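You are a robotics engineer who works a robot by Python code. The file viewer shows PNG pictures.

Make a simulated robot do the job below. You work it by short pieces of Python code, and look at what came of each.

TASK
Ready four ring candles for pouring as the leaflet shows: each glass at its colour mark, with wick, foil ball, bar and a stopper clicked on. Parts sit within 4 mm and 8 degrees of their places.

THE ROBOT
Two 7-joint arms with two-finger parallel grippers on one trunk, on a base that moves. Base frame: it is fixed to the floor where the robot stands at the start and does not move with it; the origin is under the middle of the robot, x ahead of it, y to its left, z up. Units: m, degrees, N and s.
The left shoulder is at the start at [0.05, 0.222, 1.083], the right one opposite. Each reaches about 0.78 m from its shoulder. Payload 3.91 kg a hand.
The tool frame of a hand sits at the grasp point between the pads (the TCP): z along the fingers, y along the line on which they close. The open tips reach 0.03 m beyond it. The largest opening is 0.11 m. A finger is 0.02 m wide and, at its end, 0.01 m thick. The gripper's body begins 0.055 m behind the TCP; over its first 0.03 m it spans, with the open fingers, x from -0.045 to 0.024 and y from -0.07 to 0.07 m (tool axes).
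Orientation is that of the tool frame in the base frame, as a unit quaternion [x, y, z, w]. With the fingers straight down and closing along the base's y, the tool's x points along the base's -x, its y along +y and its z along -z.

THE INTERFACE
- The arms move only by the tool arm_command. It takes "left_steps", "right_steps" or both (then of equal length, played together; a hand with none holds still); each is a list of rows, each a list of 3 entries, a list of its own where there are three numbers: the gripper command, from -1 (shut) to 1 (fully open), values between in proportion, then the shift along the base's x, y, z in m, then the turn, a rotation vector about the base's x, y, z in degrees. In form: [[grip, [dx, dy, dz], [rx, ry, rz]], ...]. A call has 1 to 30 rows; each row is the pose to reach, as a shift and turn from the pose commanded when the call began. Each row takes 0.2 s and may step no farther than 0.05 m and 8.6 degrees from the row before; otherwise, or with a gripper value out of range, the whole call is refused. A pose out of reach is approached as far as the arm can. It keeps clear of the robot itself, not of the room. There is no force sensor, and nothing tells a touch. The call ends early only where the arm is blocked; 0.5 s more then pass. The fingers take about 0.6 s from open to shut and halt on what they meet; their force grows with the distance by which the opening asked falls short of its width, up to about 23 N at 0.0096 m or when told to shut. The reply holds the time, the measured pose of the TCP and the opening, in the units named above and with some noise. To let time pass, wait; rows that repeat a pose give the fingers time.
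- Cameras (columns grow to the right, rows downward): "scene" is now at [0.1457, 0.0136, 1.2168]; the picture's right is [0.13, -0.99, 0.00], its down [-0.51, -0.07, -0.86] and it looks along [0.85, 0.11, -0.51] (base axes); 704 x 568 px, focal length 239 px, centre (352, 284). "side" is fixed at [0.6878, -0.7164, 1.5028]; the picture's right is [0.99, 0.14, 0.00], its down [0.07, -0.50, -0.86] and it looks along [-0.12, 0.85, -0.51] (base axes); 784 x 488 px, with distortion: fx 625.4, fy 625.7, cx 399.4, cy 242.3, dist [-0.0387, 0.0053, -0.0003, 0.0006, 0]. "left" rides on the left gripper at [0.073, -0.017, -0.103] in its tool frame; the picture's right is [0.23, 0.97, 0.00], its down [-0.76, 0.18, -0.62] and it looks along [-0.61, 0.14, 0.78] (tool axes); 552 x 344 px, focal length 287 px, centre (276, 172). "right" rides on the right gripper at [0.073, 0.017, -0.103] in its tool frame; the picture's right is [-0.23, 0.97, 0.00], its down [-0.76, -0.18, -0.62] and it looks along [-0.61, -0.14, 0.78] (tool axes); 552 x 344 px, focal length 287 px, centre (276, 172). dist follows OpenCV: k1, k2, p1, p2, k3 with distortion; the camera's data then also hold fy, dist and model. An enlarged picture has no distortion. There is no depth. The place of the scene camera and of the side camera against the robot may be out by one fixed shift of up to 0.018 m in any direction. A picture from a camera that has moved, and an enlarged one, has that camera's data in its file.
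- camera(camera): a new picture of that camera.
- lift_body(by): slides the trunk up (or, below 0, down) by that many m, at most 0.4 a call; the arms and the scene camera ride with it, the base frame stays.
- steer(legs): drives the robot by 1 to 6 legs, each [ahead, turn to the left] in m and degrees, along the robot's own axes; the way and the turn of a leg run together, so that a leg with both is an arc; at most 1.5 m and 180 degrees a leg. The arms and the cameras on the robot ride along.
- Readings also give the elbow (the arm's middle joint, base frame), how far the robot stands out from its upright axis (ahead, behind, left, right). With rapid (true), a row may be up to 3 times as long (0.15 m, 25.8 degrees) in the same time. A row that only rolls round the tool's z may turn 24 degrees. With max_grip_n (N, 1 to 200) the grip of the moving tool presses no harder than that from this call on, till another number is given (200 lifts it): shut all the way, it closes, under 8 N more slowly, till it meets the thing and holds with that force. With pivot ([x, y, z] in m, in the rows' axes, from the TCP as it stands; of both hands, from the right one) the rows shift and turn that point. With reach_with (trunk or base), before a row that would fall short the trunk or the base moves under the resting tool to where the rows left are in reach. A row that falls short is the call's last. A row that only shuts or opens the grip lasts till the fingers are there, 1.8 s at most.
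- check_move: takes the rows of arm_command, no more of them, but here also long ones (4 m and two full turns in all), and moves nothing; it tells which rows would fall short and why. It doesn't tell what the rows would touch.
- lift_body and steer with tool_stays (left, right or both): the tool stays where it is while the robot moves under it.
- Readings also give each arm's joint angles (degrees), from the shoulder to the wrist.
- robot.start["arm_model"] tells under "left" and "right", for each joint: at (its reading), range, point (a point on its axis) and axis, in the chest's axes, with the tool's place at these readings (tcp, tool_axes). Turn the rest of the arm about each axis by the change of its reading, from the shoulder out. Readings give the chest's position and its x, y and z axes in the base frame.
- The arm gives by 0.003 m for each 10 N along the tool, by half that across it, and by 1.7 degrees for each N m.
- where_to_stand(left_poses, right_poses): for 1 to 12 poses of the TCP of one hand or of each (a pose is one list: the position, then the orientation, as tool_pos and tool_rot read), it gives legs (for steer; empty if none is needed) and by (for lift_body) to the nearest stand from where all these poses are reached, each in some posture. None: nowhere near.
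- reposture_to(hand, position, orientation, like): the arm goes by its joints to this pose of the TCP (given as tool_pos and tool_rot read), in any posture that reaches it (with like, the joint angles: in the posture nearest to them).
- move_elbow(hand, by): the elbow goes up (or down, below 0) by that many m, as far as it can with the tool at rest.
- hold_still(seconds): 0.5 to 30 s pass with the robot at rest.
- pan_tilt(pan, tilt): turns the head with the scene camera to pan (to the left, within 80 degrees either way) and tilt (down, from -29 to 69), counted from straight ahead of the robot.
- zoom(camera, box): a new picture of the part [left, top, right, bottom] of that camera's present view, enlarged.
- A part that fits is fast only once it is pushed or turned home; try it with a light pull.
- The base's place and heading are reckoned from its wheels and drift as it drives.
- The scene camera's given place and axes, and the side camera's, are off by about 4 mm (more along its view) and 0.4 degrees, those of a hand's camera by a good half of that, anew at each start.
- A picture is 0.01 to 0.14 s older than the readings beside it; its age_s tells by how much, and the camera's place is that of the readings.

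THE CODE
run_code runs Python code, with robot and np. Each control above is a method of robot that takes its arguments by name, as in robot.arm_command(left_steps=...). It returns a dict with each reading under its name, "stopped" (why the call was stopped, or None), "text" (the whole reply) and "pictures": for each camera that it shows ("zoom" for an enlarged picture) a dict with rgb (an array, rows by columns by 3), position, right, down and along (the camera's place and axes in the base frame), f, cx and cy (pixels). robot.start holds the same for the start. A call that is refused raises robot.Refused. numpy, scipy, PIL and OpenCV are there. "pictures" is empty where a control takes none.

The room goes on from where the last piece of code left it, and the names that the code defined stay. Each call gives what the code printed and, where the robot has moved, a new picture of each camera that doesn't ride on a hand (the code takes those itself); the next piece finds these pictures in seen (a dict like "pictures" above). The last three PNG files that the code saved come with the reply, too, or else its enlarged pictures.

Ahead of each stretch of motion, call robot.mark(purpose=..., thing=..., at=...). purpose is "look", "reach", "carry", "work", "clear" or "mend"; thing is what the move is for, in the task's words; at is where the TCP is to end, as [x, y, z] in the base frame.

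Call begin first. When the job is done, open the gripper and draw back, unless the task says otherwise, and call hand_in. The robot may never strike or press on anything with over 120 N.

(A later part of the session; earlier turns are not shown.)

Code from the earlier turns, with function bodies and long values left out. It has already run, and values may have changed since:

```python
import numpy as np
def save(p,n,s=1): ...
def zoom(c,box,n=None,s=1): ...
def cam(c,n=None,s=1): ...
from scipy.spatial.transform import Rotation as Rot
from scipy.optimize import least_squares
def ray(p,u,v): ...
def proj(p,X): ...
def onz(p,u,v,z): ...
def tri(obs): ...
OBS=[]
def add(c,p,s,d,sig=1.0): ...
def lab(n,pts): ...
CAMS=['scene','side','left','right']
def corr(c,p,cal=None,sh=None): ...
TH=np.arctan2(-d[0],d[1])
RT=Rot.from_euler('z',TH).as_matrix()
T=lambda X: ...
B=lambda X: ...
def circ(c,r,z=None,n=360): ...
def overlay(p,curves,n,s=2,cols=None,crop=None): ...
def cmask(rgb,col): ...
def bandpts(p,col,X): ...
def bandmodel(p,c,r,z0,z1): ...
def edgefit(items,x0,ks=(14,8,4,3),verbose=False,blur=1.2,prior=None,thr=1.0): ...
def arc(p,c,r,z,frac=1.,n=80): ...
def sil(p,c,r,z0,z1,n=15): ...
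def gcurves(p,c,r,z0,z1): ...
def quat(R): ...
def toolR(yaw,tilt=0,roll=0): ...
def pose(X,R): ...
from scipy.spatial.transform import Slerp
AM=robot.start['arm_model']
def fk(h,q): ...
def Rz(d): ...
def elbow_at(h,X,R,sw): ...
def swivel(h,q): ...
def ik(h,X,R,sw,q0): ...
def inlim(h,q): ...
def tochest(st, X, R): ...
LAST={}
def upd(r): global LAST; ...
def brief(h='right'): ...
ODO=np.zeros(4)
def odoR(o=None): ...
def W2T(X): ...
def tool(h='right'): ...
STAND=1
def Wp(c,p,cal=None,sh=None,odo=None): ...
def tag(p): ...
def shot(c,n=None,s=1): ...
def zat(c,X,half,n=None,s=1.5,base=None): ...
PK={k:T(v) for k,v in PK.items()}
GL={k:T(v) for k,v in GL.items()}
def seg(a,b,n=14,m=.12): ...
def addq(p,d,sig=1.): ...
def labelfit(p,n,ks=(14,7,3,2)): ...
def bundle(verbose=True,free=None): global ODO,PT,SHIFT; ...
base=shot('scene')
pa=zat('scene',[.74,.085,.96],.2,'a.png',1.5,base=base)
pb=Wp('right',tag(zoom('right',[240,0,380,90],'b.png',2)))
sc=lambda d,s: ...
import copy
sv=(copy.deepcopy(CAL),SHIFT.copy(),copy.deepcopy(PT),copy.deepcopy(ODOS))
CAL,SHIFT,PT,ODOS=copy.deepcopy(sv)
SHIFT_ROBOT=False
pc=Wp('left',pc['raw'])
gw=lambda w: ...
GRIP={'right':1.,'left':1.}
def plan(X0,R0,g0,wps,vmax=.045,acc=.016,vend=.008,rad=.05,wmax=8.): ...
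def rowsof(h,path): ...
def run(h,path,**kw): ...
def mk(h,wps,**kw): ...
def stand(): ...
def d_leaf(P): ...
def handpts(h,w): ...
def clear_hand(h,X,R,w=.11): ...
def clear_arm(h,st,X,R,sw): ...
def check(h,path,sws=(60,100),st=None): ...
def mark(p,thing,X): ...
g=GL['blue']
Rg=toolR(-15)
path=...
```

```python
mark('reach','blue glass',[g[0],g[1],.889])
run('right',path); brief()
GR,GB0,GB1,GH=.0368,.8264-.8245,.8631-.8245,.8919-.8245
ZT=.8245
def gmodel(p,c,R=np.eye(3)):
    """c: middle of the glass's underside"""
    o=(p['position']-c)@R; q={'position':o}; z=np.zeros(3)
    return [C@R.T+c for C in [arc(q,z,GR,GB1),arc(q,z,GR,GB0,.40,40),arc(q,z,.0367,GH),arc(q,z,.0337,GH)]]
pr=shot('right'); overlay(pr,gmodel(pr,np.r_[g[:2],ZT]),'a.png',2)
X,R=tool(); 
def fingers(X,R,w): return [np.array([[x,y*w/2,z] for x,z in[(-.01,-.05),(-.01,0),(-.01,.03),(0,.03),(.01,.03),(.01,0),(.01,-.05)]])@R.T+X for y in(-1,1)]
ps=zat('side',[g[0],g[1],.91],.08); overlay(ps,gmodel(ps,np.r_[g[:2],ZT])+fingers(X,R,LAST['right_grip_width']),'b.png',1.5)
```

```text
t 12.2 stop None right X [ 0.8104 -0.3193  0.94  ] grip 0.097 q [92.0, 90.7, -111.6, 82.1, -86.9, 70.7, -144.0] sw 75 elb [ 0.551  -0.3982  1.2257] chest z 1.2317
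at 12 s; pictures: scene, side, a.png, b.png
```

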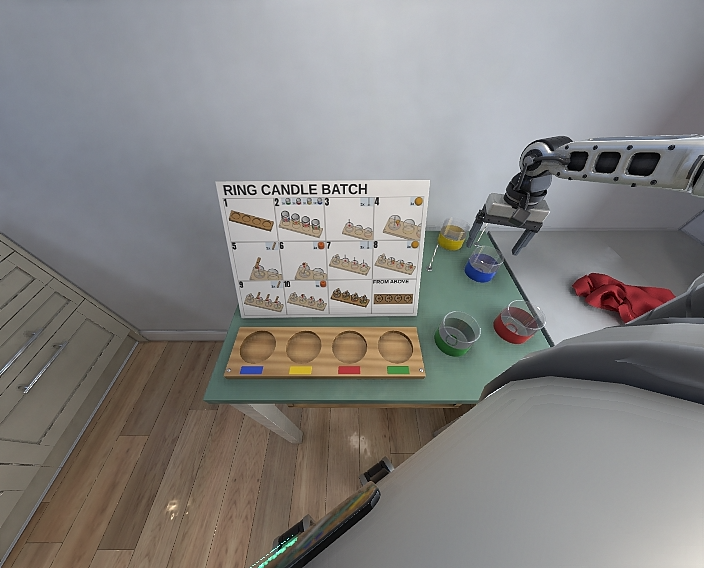

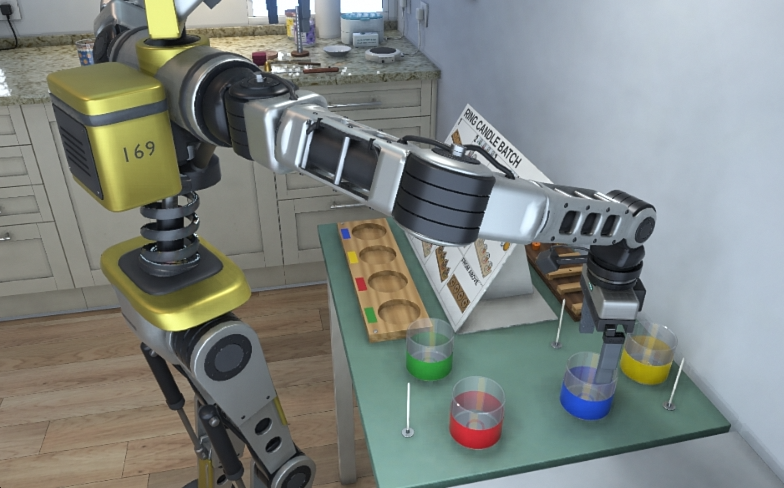

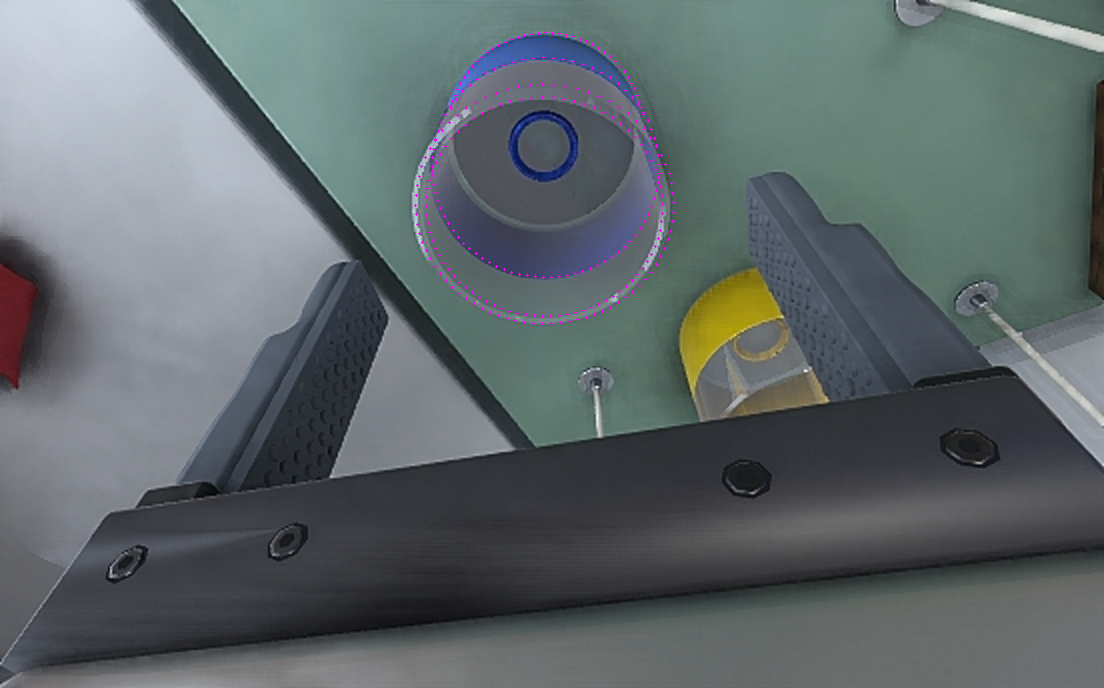

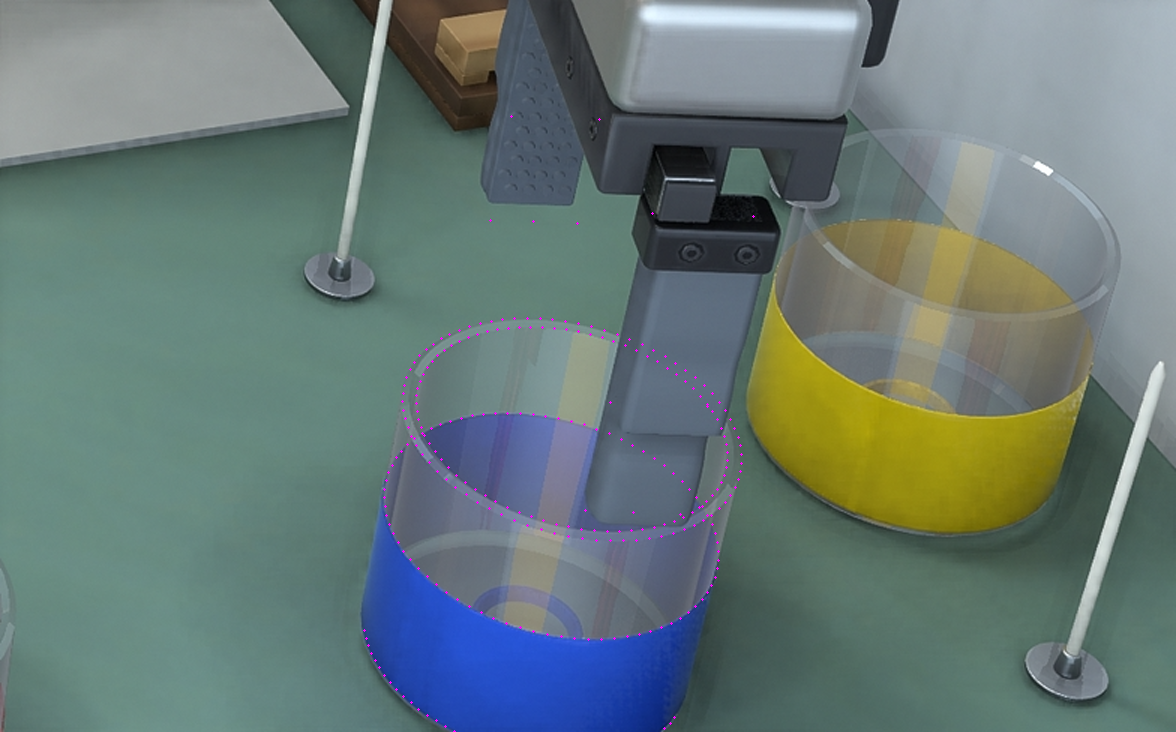

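```python
def onplane(p,u,v,P0,n):
    o,d=ray(p,u,v); return o+d*((P0-o)@n)/(d@n)
w=LAST['right_grip_width']
for p,s,pts in((pr,2,[(748,183,1),(750,250,1),(362,262,-1),(389,314,-1)]),(ps,1.5,[(489,203,1),(573,204,1)])):
    for u,v,y in pts: print(p['cam'],(onplane(p,u/s,v/s,X+R[:,1]*y*w/2,R[:,1])-X)@R)
def discfit(p,c,r,ks=(12,6,3,2),fixr=False):
    x,e=edgefit([(p,lambda x:[circ(x[:2],r if fixr else x[2],c[2],50)])],[c[0],c[1],r],ks=ks,prior=lambda x:(x[2]-r)*300)
    return np.r_[x[:2],c[2]],x[2],e
for k in('w3','w4'):
    for c in('right','side','scene'):
        p=zat(c,PT[k],.02); cc,r_,e=discfit(p,PT[k],.009); print(k,c,(cc-PT[k])*1000,r_,e)
        if c=='right' and e<.8: addq(p,{k:proj(p,cc)[0]},2.5)
p1=zat('right',[g[0],g[1],.83],.03,'a.png',2)
for r0 in(.0095,.0125): print(discfit(p1,np.r_[g[:2],.831],r0,ks=(8,5,3)))
zat('right',X+R@[0,.05,.015],.03,'b.png',2)
zat('side',X+R@[0,0,-.1],.13,'c.png',1.5);
```

```text
right [0.0125 0.0485 0.0184]
right [-0.0044  0.0485  0.0179]
right [ 0.0082 -0.0485  0.0288]
right [-0.0094 -0.0485  0.0292]
side [0.0111 0.0485 0.025 ]
side [-0.0081  0.0485  0.0245]
w3 right [-0.756   0.4884  0.    ] 0.008498624047633501 0.32191457372005283
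w3 side [-0.0705  0.9732  0.    ] 0.0075092702538435896 0.5111514232828714
w3 scene [-8.8099  1.9038  0.    ] 0.009797160557843337 0.5628251884593887
w4 right [ 0.5429 -2.0416  0.    ] 0.008999899892161515 0.2365112560049314
w4 side [ 0.0556 -0.0297  0.    ] 0.008981189263338938 0.25344665659981264
w4 scene [-0.5731 -1.315   0.    ] 0.009006887518513973 0.22696072210470564
(array([ 0.8099, -0.3214,  0.831 ]), np.float64(0.009667719339299658), np.float64(0.23919847796521365))
(array([ 0.8101, -0.3215,  0.831 ]), np.float64(0.013074262110514276), np.float64(0.3427672392943762))
at 12 s; pictures: a.png, b.png, c.png
```

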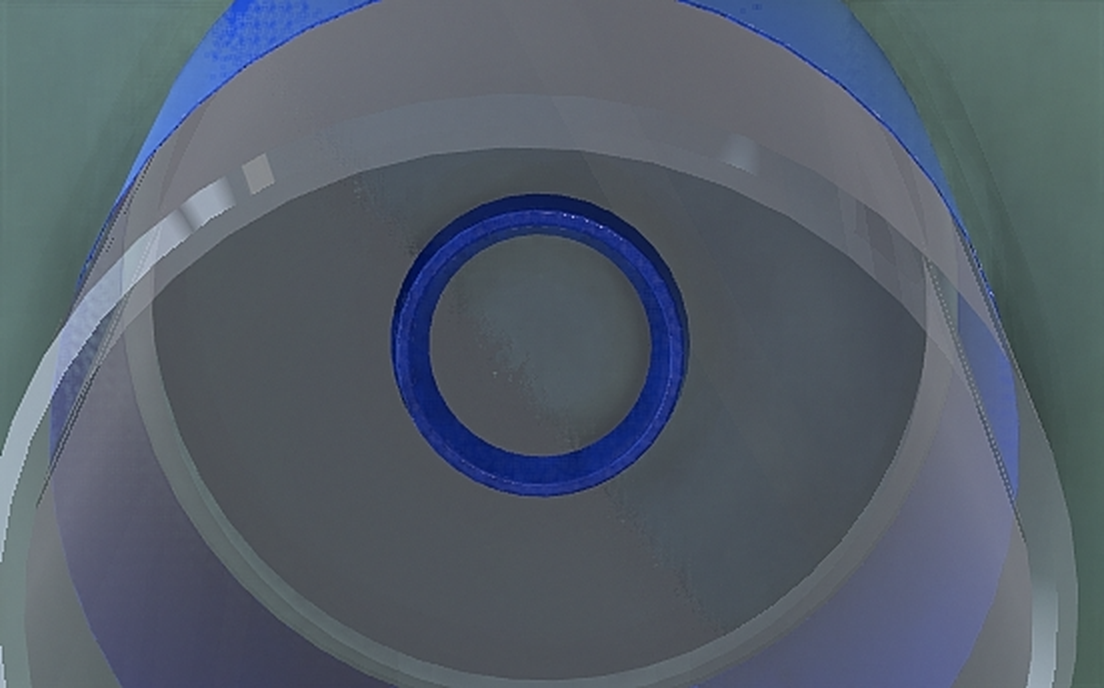

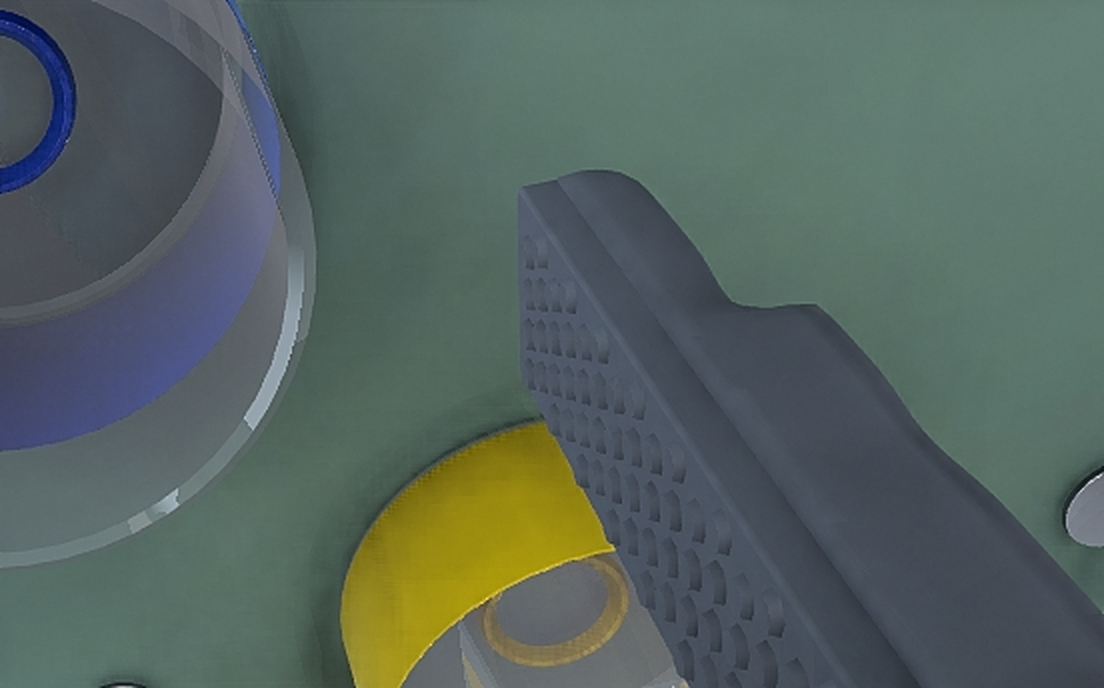

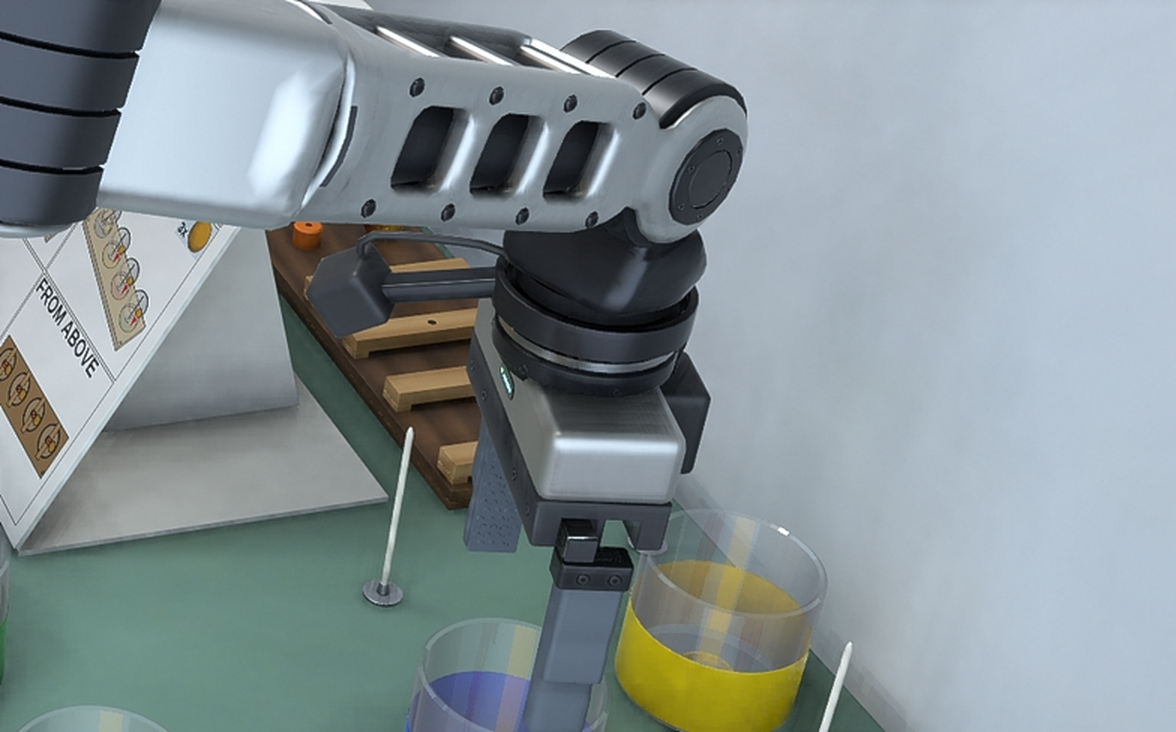

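```python
pf1=zat('right',X+R@[0,.05,.015],.03); pf2=zat('right',X+R@[0,-.05,.02],.03,'a.png',2)
pf3=zat('side',X+R@[0,.0485,.025],.02,'b.png',1.5)
TP1=(np.array(LAST['right_tool_pos']),Rot.from_quat(LAST['right_tool_rot']).as_matrix(),w)
MOUNT=[]
def mount():
    p=cam('right');Rr=Rot.from_quat(LAST['right_tool_rot']).as_matrix()
    MOUNT.append(np.c_[Rr.T@(p['position']-LAST['right_tool_pos']),Rr.T@p['right'],Rr.T@p['down'],Rr.T@p['along']]); return MOUNT[-1]
print(mount().T)
gp=np.array([g[0],g[1]-.0005,.888])
run('right',mk('right',[(gp,Rg,gw(.097))],vmax=.025))
run('right',[(gp,Rg,-1.)],max_grip_n=15); brief()
print(mount().T)
shot('right','c.png',2);
```

```text
[[ 0.0722  0.0189 -0.1026]
 [-0.2293  0.9734  0.0001]
 [-0.7621 -0.1794 -0.6221]
 [-0.6055 -0.1427  0.7829]]
t 14.2 stop None right X [ 0.811  -0.3215  0.8881] grip 0.0739 q [85.0, 86.2, -115.5, 77.6, -83.3, 60.4, -145.4] sw 65 elb [ 0.5667 -0.3847  1.2192] chest z 1.2317
[[ 0.074   0.0192 -0.1025]
 [-0.2261  0.9741  0.0002]
 [-0.7609 -0.1764 -0.6245]
 [-0.6083 -0.1412  0.781 ]]
at 14 s; pictures: scene, side, a.png, b.png, c.png
```

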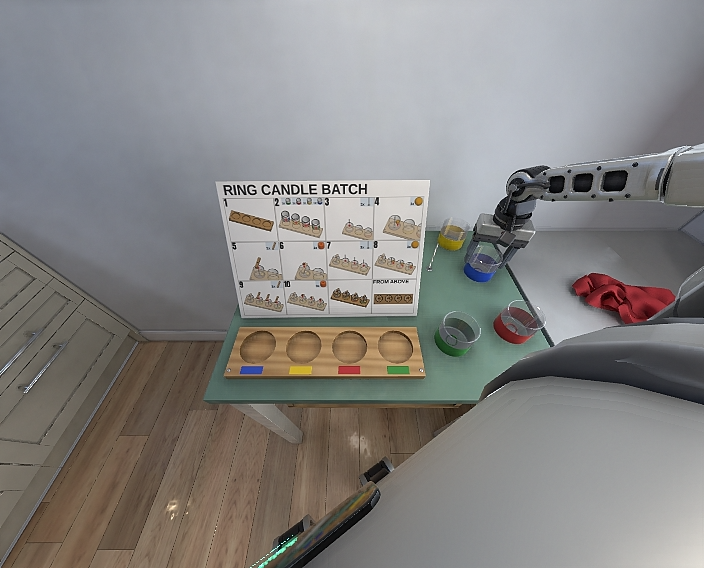

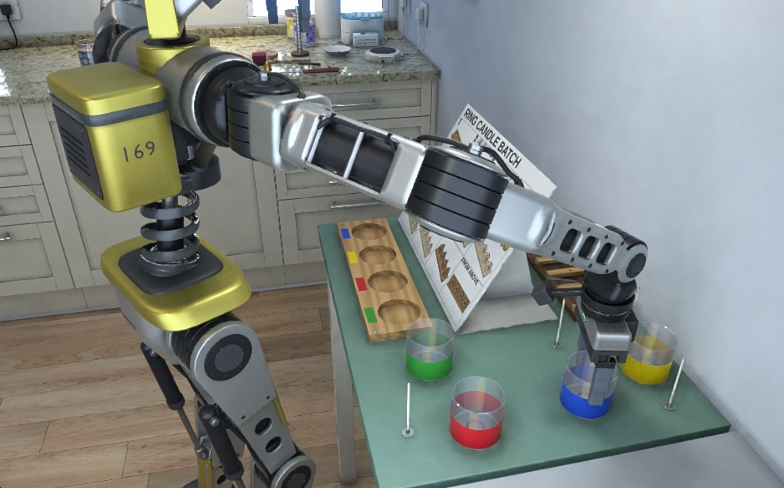

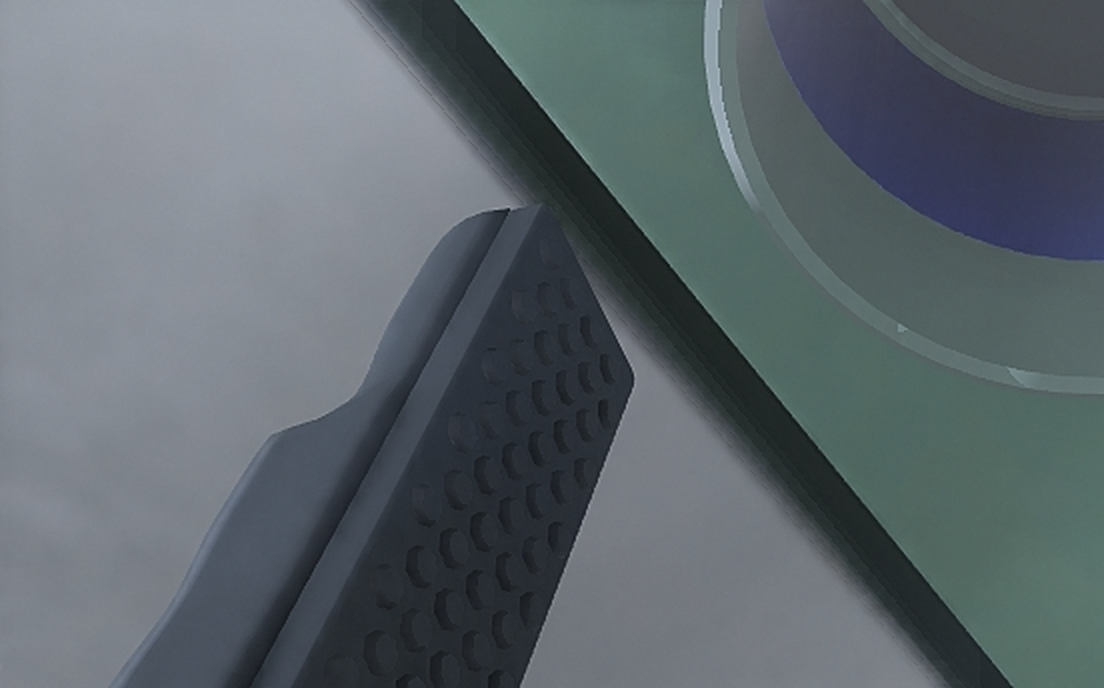

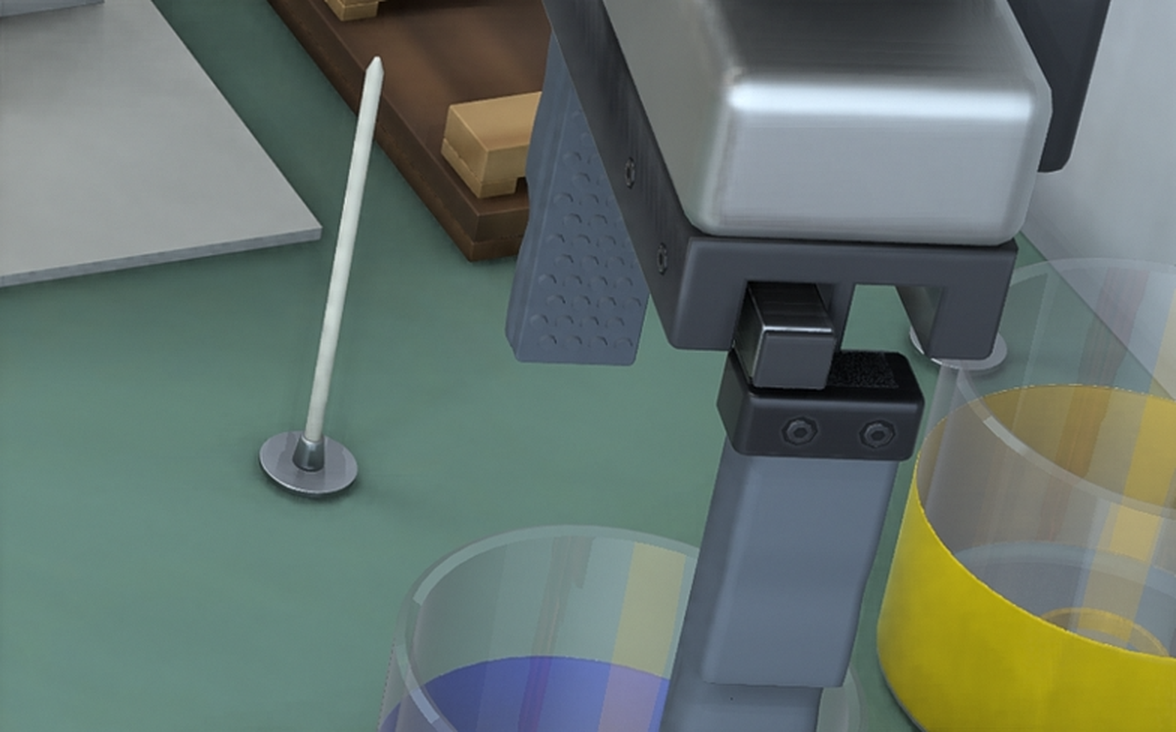

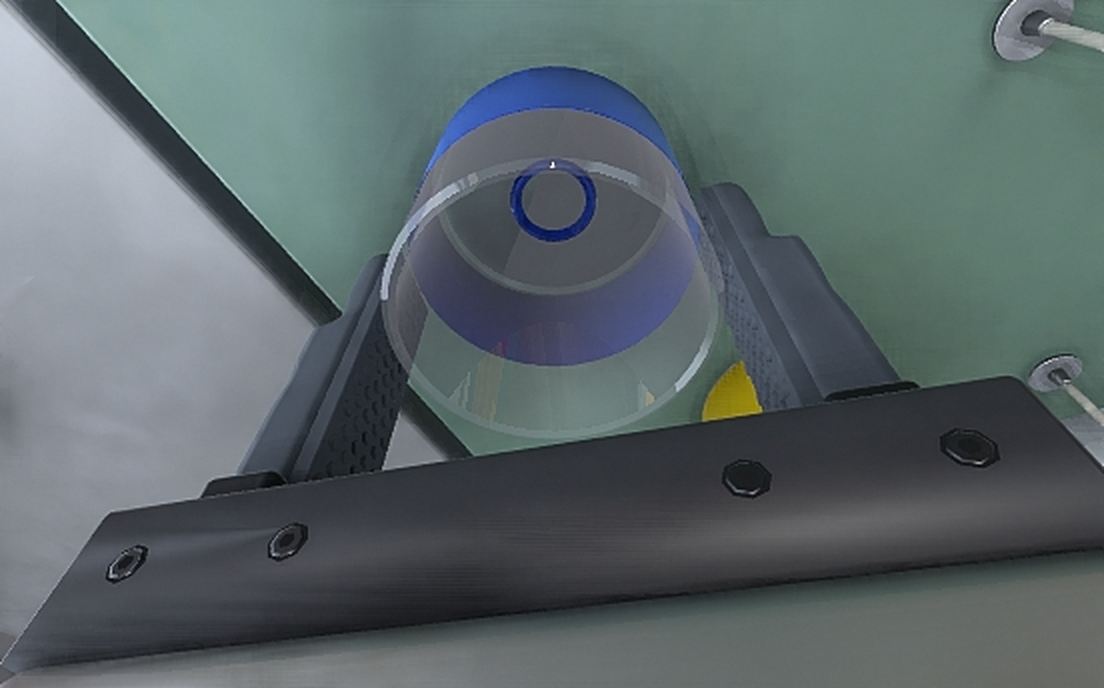

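```python
MN=np.array([[.073,.017,-.103],[-.2275,.9738,0],[-.7615,-.1779,-.6233],[-.607,-.1418,.782]]).T
def toolcam():
    p=cam('right');Rc=np.c_[p['right'],p['down'],p['along']];U,_,V=np.linalg.svd(Rc@MN[:,1:].T);Rr=U@V
    return W2T(p['position']-Rr@MN[:,0]),RT.T@odoR()@Rr
def toolfk(h='right'):
    x,r,_,_=fk(h,LAST[h+'_joint angles']);C=np.array(LAST['chest axes']).T
    return W2T(C@x+LAST['chest position']),RT.T@odoR()@C@r
def cmp(Xc,Rc):
    for n,(X,R) in(('read',tool()),('cam',toolcam()),('fk',toolfk())): print(n,(X-Xc)*1000,Rot.from_matrix(R@Rc.T).as_rotvec(degrees=True))
cmp(gp,Rg)
def glassfit(ps,c0,R0=np.eye(3),tilt=False,ks=(10,6,3,2),pz=None):
    mkR=lambda x:(Rot.from_rotvec([x[3],x[4],0]).as_matrix()@R0 if tilt else R0)
    x,e=edgefit([(p,lambda x,p=p:gmodel(p,x[:3],mkR(x))) for p in ps],np.r_[c0,0,0],ks=ks,prior=lambda x:np.r_[x[3:]*(10 if tilt else 1e3),(x[2]-c0[2])*(pz or 0)])
    return x[:3],np.degrees(x[3:]),e
c0=np.r_[gp[:2],ZT]
print('hand',glassfit([zat('right',c0+[0,0,.04],.05)],c0))
print('fixed',glassfit([zat('side',c0+[0,0,.035],.05),zat('scene',c0+[0,0,.035],.05)],c0))
pk=PK['blue']; Rp=toolR(25)
path=mk('right',[([gp[0],gp[1],.985],Rg,None),([.63,-.21,.995],None,None,.1),([pk[0],pk[1],.975],Rp,None),([pk[0],pk[1],.9125],Rp,None)])
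check('right',path)
mark('carry','blue glass',[pk[0],pk[1],.893])
run('right',path); brief(); cmp(path[-1][0],Rp)
shot('right','a.png',2);
```

```text
read [ 0.6478 -0.5394  0.0904] [-0.0402  0.2531 -0.0539]
cam [ 0.4185  1.8128 -0.2631] [-0.0894  0.1813  0.0308]
fk [-0.2011 -1.0527  0.4144] [-0.1805  0.1333  0.0479]
hand (array([ 0.8102, -0.3194,  0.8238]), array([0., 0.]), np.float64(0.2332201998798441))
fixed (array([ 0.8101, -0.3185,  0.8248]), array([0., 0.]), np.float64(0.4666306938709676))
rows 20 hand leaf 0.067 wall 0.147 | sw60 leaf 0.148 wall 0.165 | sw100 leaf 0.087 wall 0.165 | every row is in reach
t 18.6 stop None right X [0.5832 0.2301 0.9131] grip 0.0739 q [81.7, 11.4, -103.9, 90.0, -98.9, 74.5, -94.3] sw 84 elb [ 0.6618 -0.0356  1.1844] chest z 1.2295
read [-1.5424  0.836   0.5904] [ 0.2387 -0.2191 -0.0695]
cam [-1.6081  0.9715  0.1593] [ 0.2964 -0.2242 -0.0354]
fk [-0.4657 -0.2437 -0.1609] [ 0.2548 -0.3812  0.0887]
at 19 s; pictures: scene, side, a.png
```

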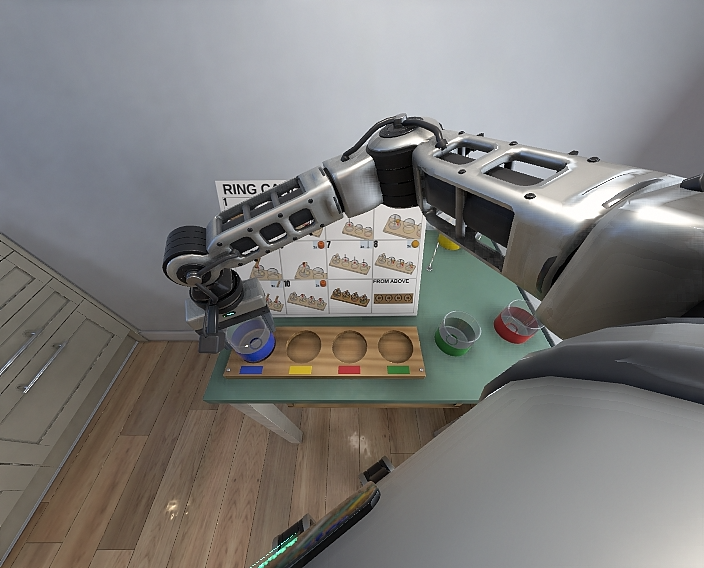

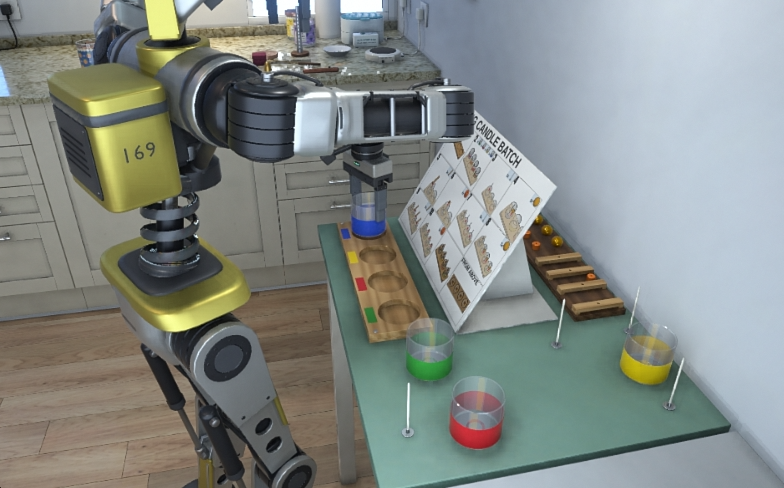

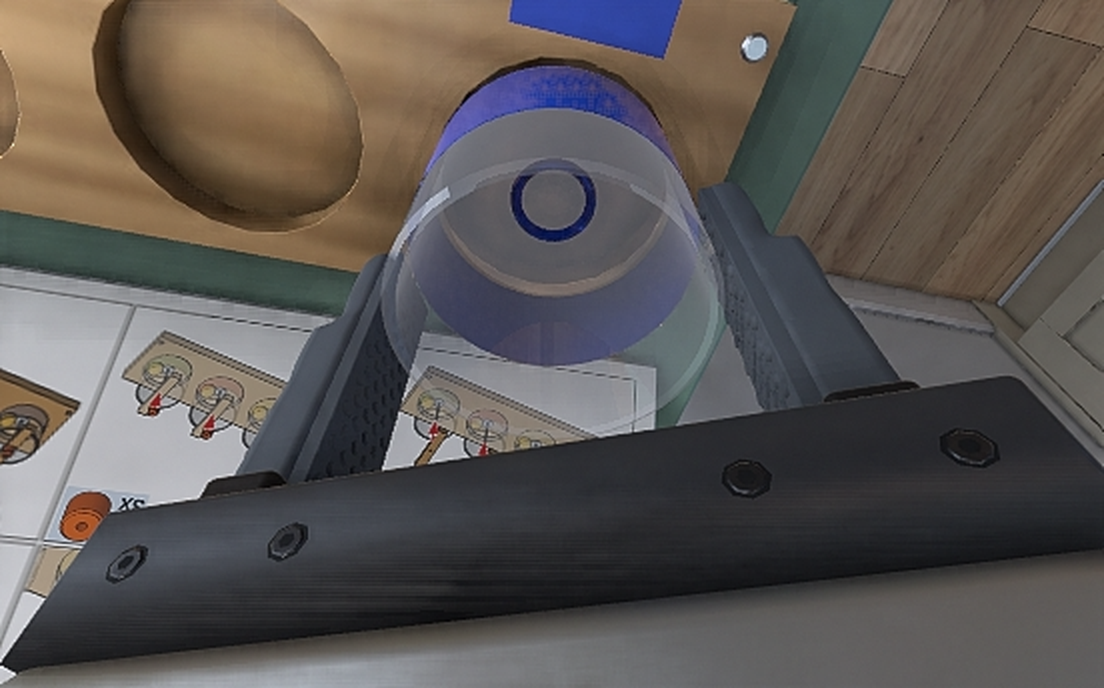

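```python
COL=['blue','yellow','red','green'];LB=dict(zip(COL,'bydg'))
ZR=np.mean([PT[n+x][2] for n in 'bydg' for x in('FL','FR','BR','BL')]); print(ZR)
def labq(n): return np.array([PT[n+x] for x in('FL','FR','BR','BL')])
bS,bD=shot('scene'),shot('side')
for k in COL:
    out=[]
    for c,b in(('scene',bS),('side',bD)):
        p=zat(c,PK[k]-[.015,0,0],.05,base=b)
        Q=labq(LB[k]); x,e=edgefit([(p,lambda x:[seg(Q[i]+[*x,0],Q[(i+1)%4]+[*x,0]) for i in range(4)])],[0,0],ks=(8,4,2))
        cc,r_,e2=discfit(p,np.r_[PK[k][:2],ZR],.03725,ks=(6,4,3))
        out.append('%s label %s pocket-label %s r %.4f'%(c,np.round(x*1000,2),np.round((cc[:2]-x)*1000,2),r_))
    print(k,out,np.round(labq(LB[k]).mean(0)*1000,2))
c0=np.r_[pk[:2],.849]
pH=zat('right',c0+[0,0,.03],.07);pS=zat('scene',c0+[0,0,.025],.05,base=bS);pD=zat('side',c0+[0,0,.025],.05,base=bD)
gh=glassfit([pH],c0);gf=glassfit([pS,pD],c0);print('hand',gh,'\nfixed',gf,'\nfixed tilt',glassfit([pS,pD],gf[0],tilt=True))
overlay(pS,gmodel(pS,gf[0])+[circ(pk,.03725,ZR,80)],'a.png',1.5);overlay(pD,gmodel(pD,gf[0])+[circ(pk,.03725,ZR,80)],'b.png',1.5)
overlay(pH,gmodel(pH,gh[0])+[circ(pk,.03725,ZR,80),labq('b'),circ(PK['yellow'],.03725,ZR,80)],'c.png',2)
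```

```text
0.8411433720267557
blue ['scene label [0.12 0.02] pocket-label [585.19 229.66] r 0.0373', 'side label [-0.27 -0.37] pocket-label [585.34 229.83] r 0.0376'] [534.77 230.13 841.13]
yellow ['scene label [-0.   -0.07] pocket-label [585.08 132.68] r 0.0374', 'side label [-0.2 -0.1] pocket-label [585.01 131.75] r 0.0373'] [534.59 132.62 841.14]
red ['scene label [-0.02  0.  ] pocket-label [584.76  35.08] r 0.0373', 'side label [-0.09 -0.37] pocket-label [584.86  34.53] r 0.0372'] [534.47  35.41 841.14]
green ['scene label [-0.2   0.02] pocket-label [584.78 -62.32] r 0.0373', 'side label [ 0.13 -0.21] pocket-label [584.74 -62.76] r 0.0372'] [534.3  -62.07 841.16]
hand (array([0.5829, 0.2297, 0.8488]), array([0., 0.]), np.float64(0.3873793118758641)) 
fixed (array([0.5848, 0.2294, 0.8482]), array([0., 0.]), np.float64(0.5328196842363735)) 
fixed tilt (array([0.5849, 0.2298, 0.8483]), array([ 0.4414, -0.2188]), np.float64(0.47420779002649127))
at 19 s; pictures: a.png, b.png, c.png
```

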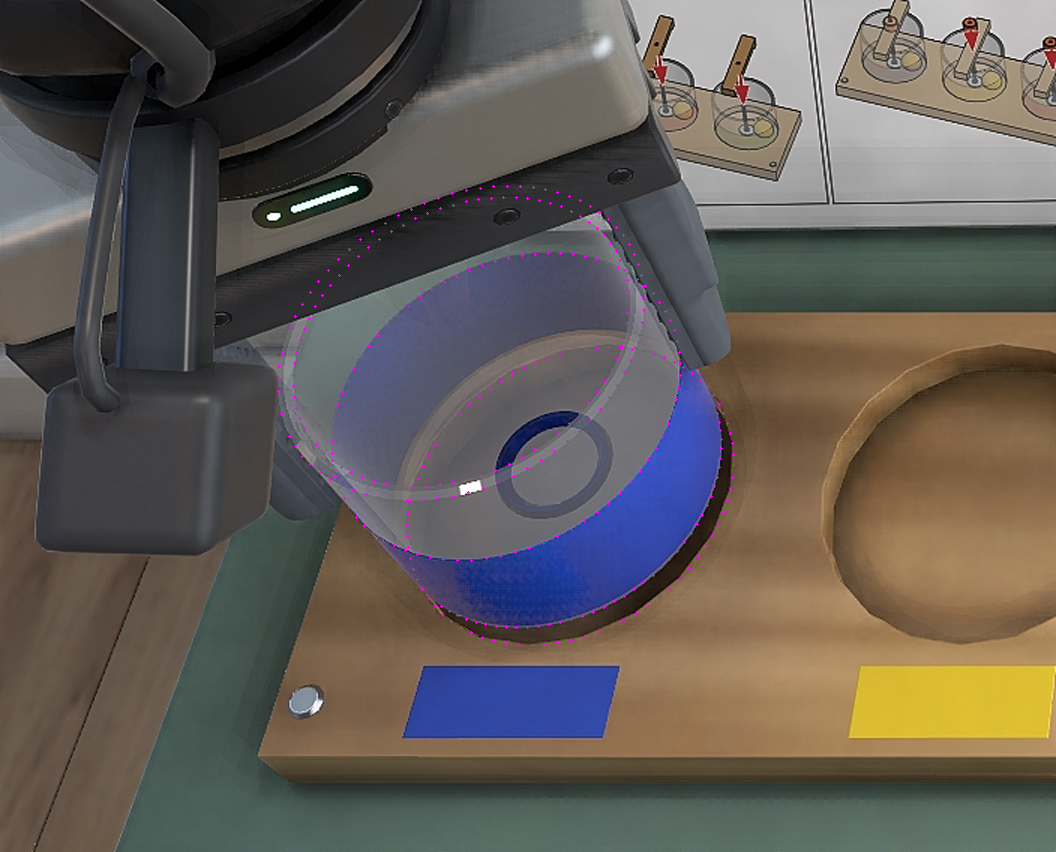

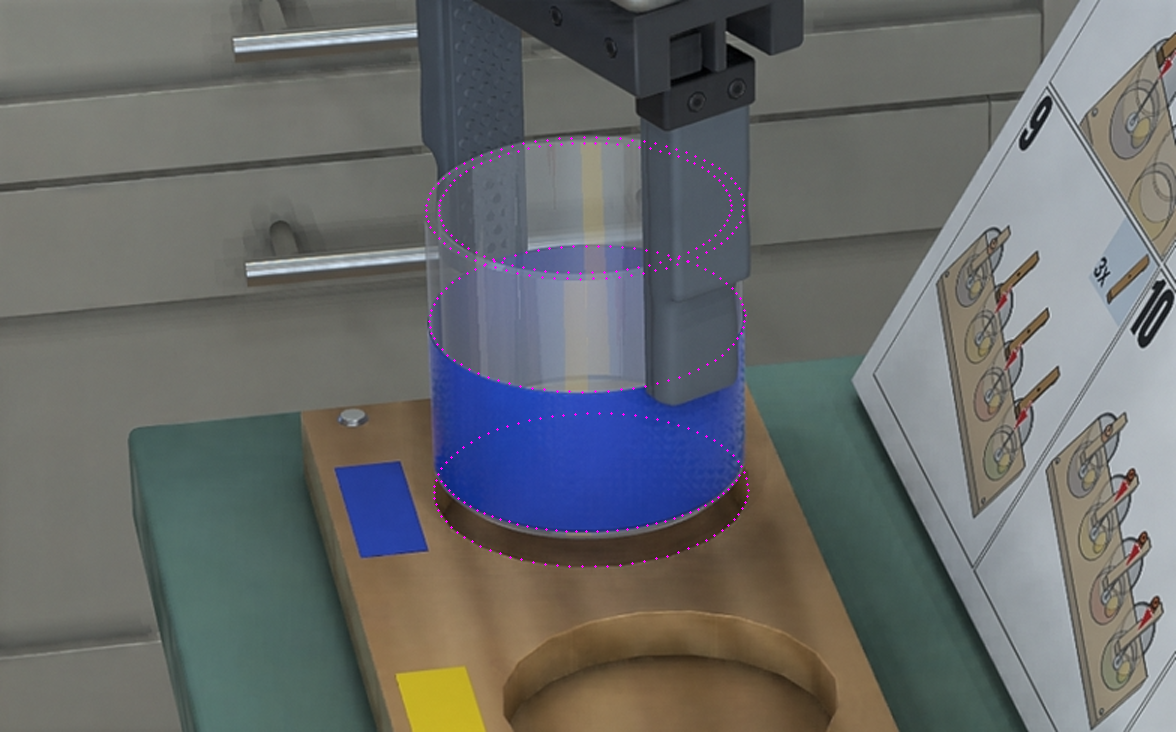

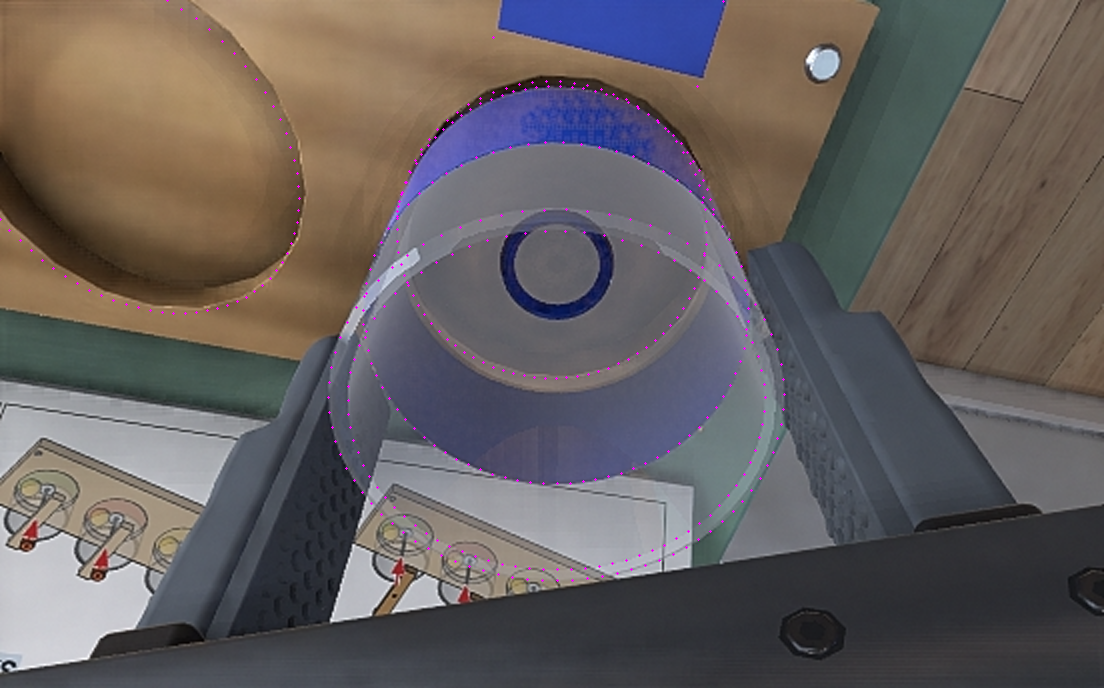

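```python
PK={'blue':np.array([.5852,.2299,ZR]),'yellow':np.array([.5850,.1325,ZR]),'red':np.array([.5848,.0351,ZR]),'green':np.array([.5847,-.0623,ZR])}
def rel(d,g=None,h='right',dR=None,**kw):
    X,R=tool(h); return plan(X,R,GRIP[h],[(X+np.array(d),R if dR is None else dR@R,g)],**kw)
def gfix(c0,**kw):
    ps=[zat(c,np.asarray(c0)+[0,0,.025],.05) for c in('scene','side')]; return glassfit(ps,np.asarray(c0,float),**kw),ps
run('right',rel([.0003,.0002,-.0188],vmax=.006,vend=.003,acc=.004)); brief()
r_,ps=gfix([*PK['blue'][:2],.8295],tilt=True); print(r_)
overlay(ps[1],gmodel(ps[1],r_[0]),'a.png',1.5)
```

```text
t 19.8 stop None right X [0.5833 0.2297 0.9003] grip 0.0739 q [80.3, 10.7, -104.8, 88.3, -100.0, 73.5, -94.6] sw 84 elb [ 0.6587 -0.0358  1.1731] chest z 1.2297
(array([0.5887, 0.2322, 0.8298]), array([-0.2963, -0.4355]), np.float64(0.594829157172537))
at 20 s; pictures: scene, side, a.png
```

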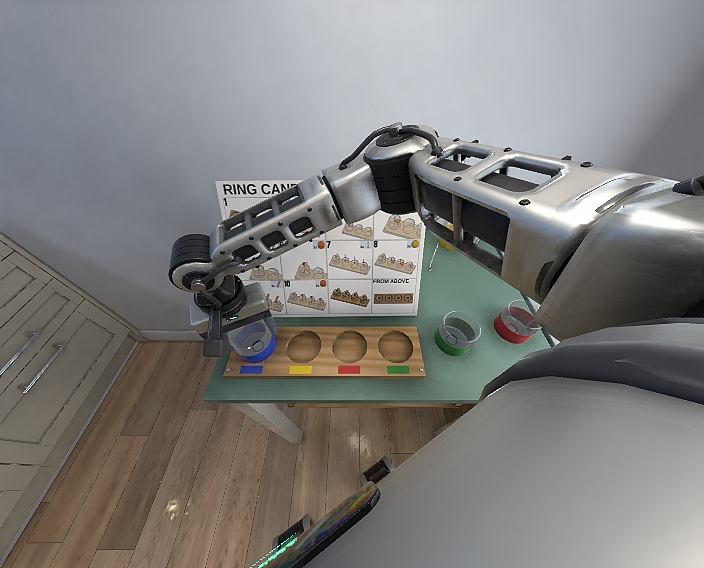

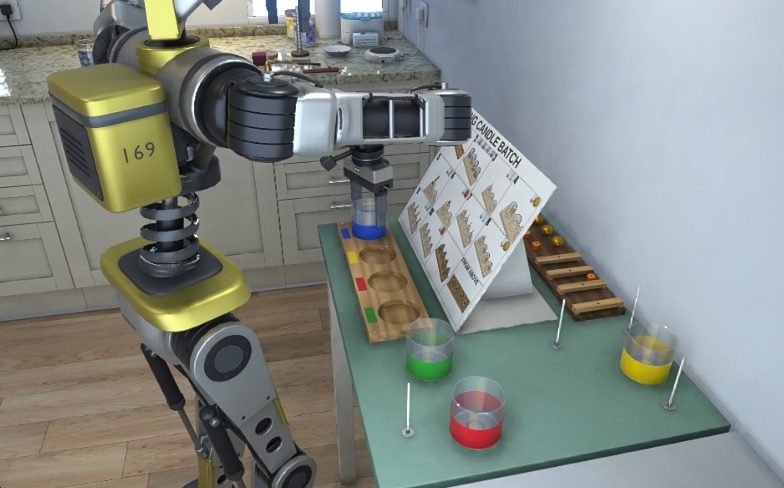

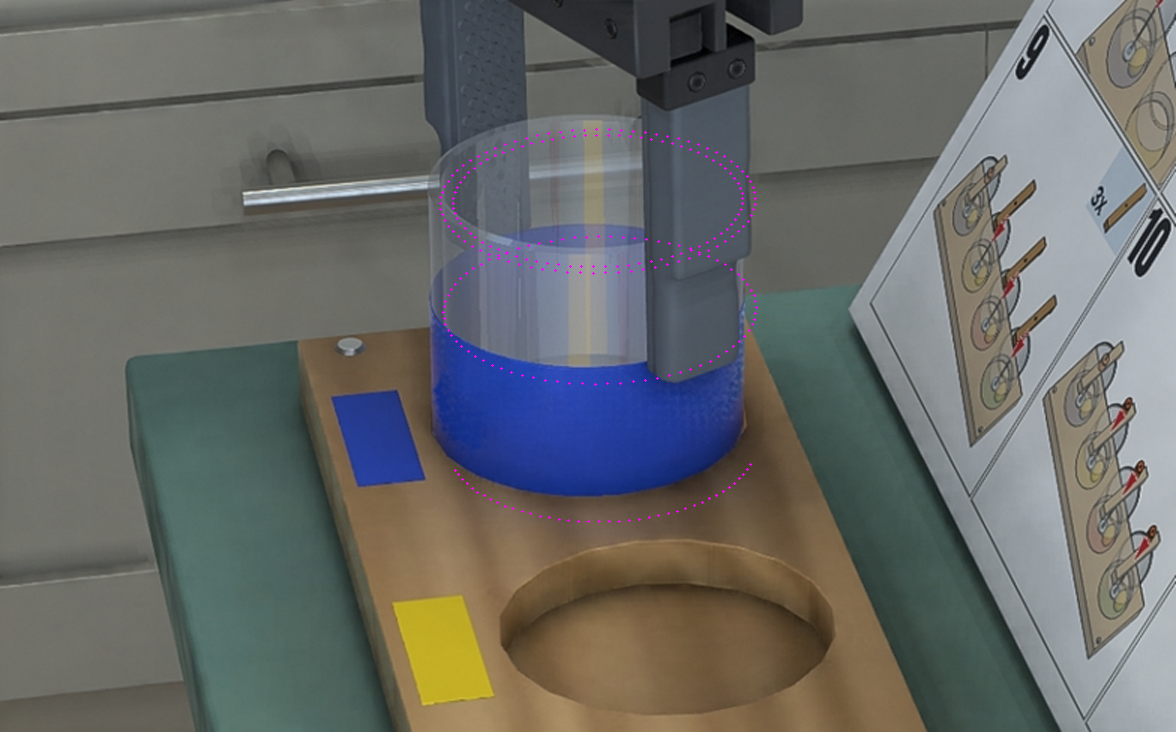

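```python
def gmodel(p,c,R=np.eye(3)):
    o=(p['position']-c)@R; q={'position':o}; z=np.zeros(3)
    L=[arc(q,z,GR,GB1),arc(q,z,.0367,GH),arc(q,z,.0337,GH)]
    if GBOT: L.append(arc(q,z,GR,GB0,.40,40))
    return [C@R.T+c for C in L]
GBOT=False
r_,ps=gfix([*PK['blue'][:2],.8355],tilt=True); print(r_)
print(robot.camera(camera='right')['text']); print(toolcam()[0])
# pocket floor
p=zat('side',PK['yellow'],.04); p2=zat('scene',PK['yellow'],.04)
for q in(p,p2):
    def far(q,z):
        a0=np.arctan2(PK['yellow'][1]-q['position'][1],PK['yellow'][0]-q['position'][0])+np.linspace(-.9,.9,40)
        return [np.c_[PK['yellow'][0]+.03725*np.cos(a0),PK['yellow'][1]+.03725*np.sin(a0),np.full(40,z)]]
    print('floor',edgefit([(q,lambda x:far(q,x[0]))],[.8295],ks=(6,3)))
overlay(ps[0],gmodel(ps[0],r_[0]),'a.png',1.5)
zat('right',[*PK['blue'][:2],.85],.05,'b.png',2);
```

```text
(array([0.585 , 0.2291, 0.8357]), array([-0.68  ,  0.6984]), np.float64(0.4591308616568096))
taken
[0.5845 0.2316 0.8993]
floor (array([0.8296]), np.float64(0.2970736172374651))
floor (array([0.83]), np.float64(0.4249853703424345))
at 20 s; pictures: a.png, b.png
```

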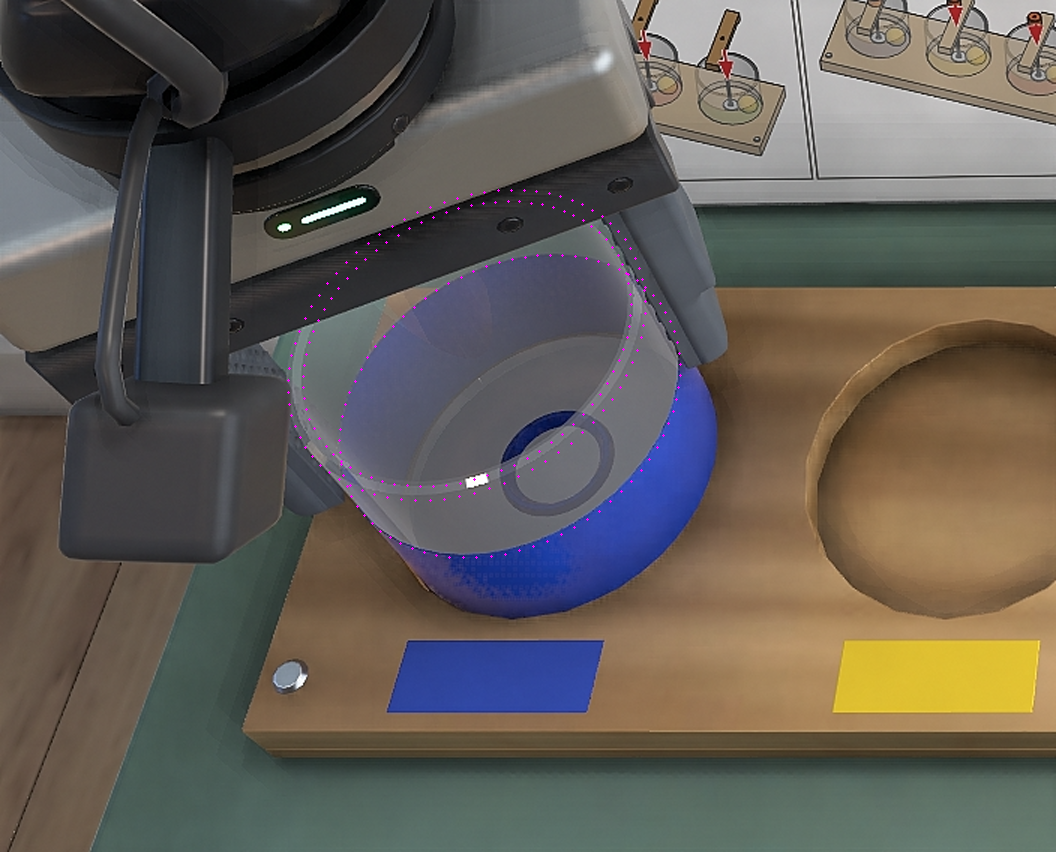

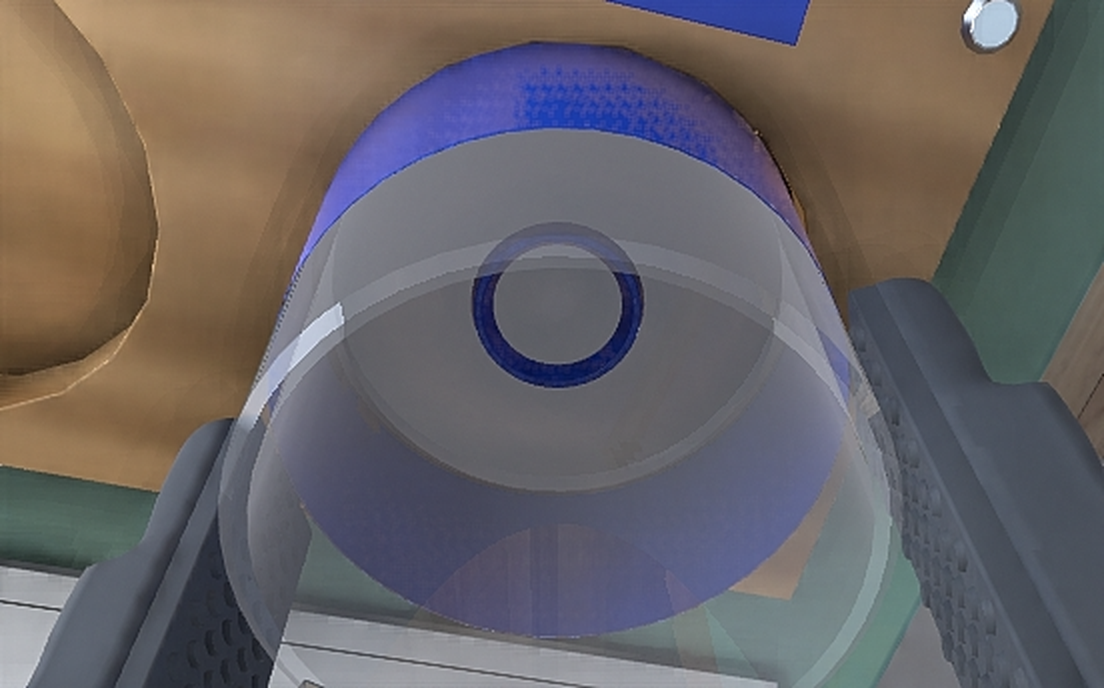

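```python
mark('clear','blue glass',[*PK['blue'][:2],.894])
run('right',[(*tool(),gw(.088))]); brief()
r_,ps=gfix([*PK['blue'][:2],.8325],tilt=True,ks=(16,10,6,3,2)); print(r_)
overlay(ps[0],gmodel(ps[0],r_[0]),'a.png',1.5);overlay(ps[1],gmodel(ps[1],r_[0]),'b.png',1.5)
```

```text
t 20.5 stop None right X [0.5842 0.2297 0.894 ] grip 0.0876 q [79.7, 10.8, -105.0, 87.9, -100.0, 73.0, -94.9] sw 85 elb [ 0.66   -0.035   1.1712] chest z 1.2295
(array([0.5851, 0.2298, 0.8301]), array([0.0463, 0.088 ]), np.float64(0.3227342312009888))
at 20 s; pictures: scene, side, a.png, b.png
```

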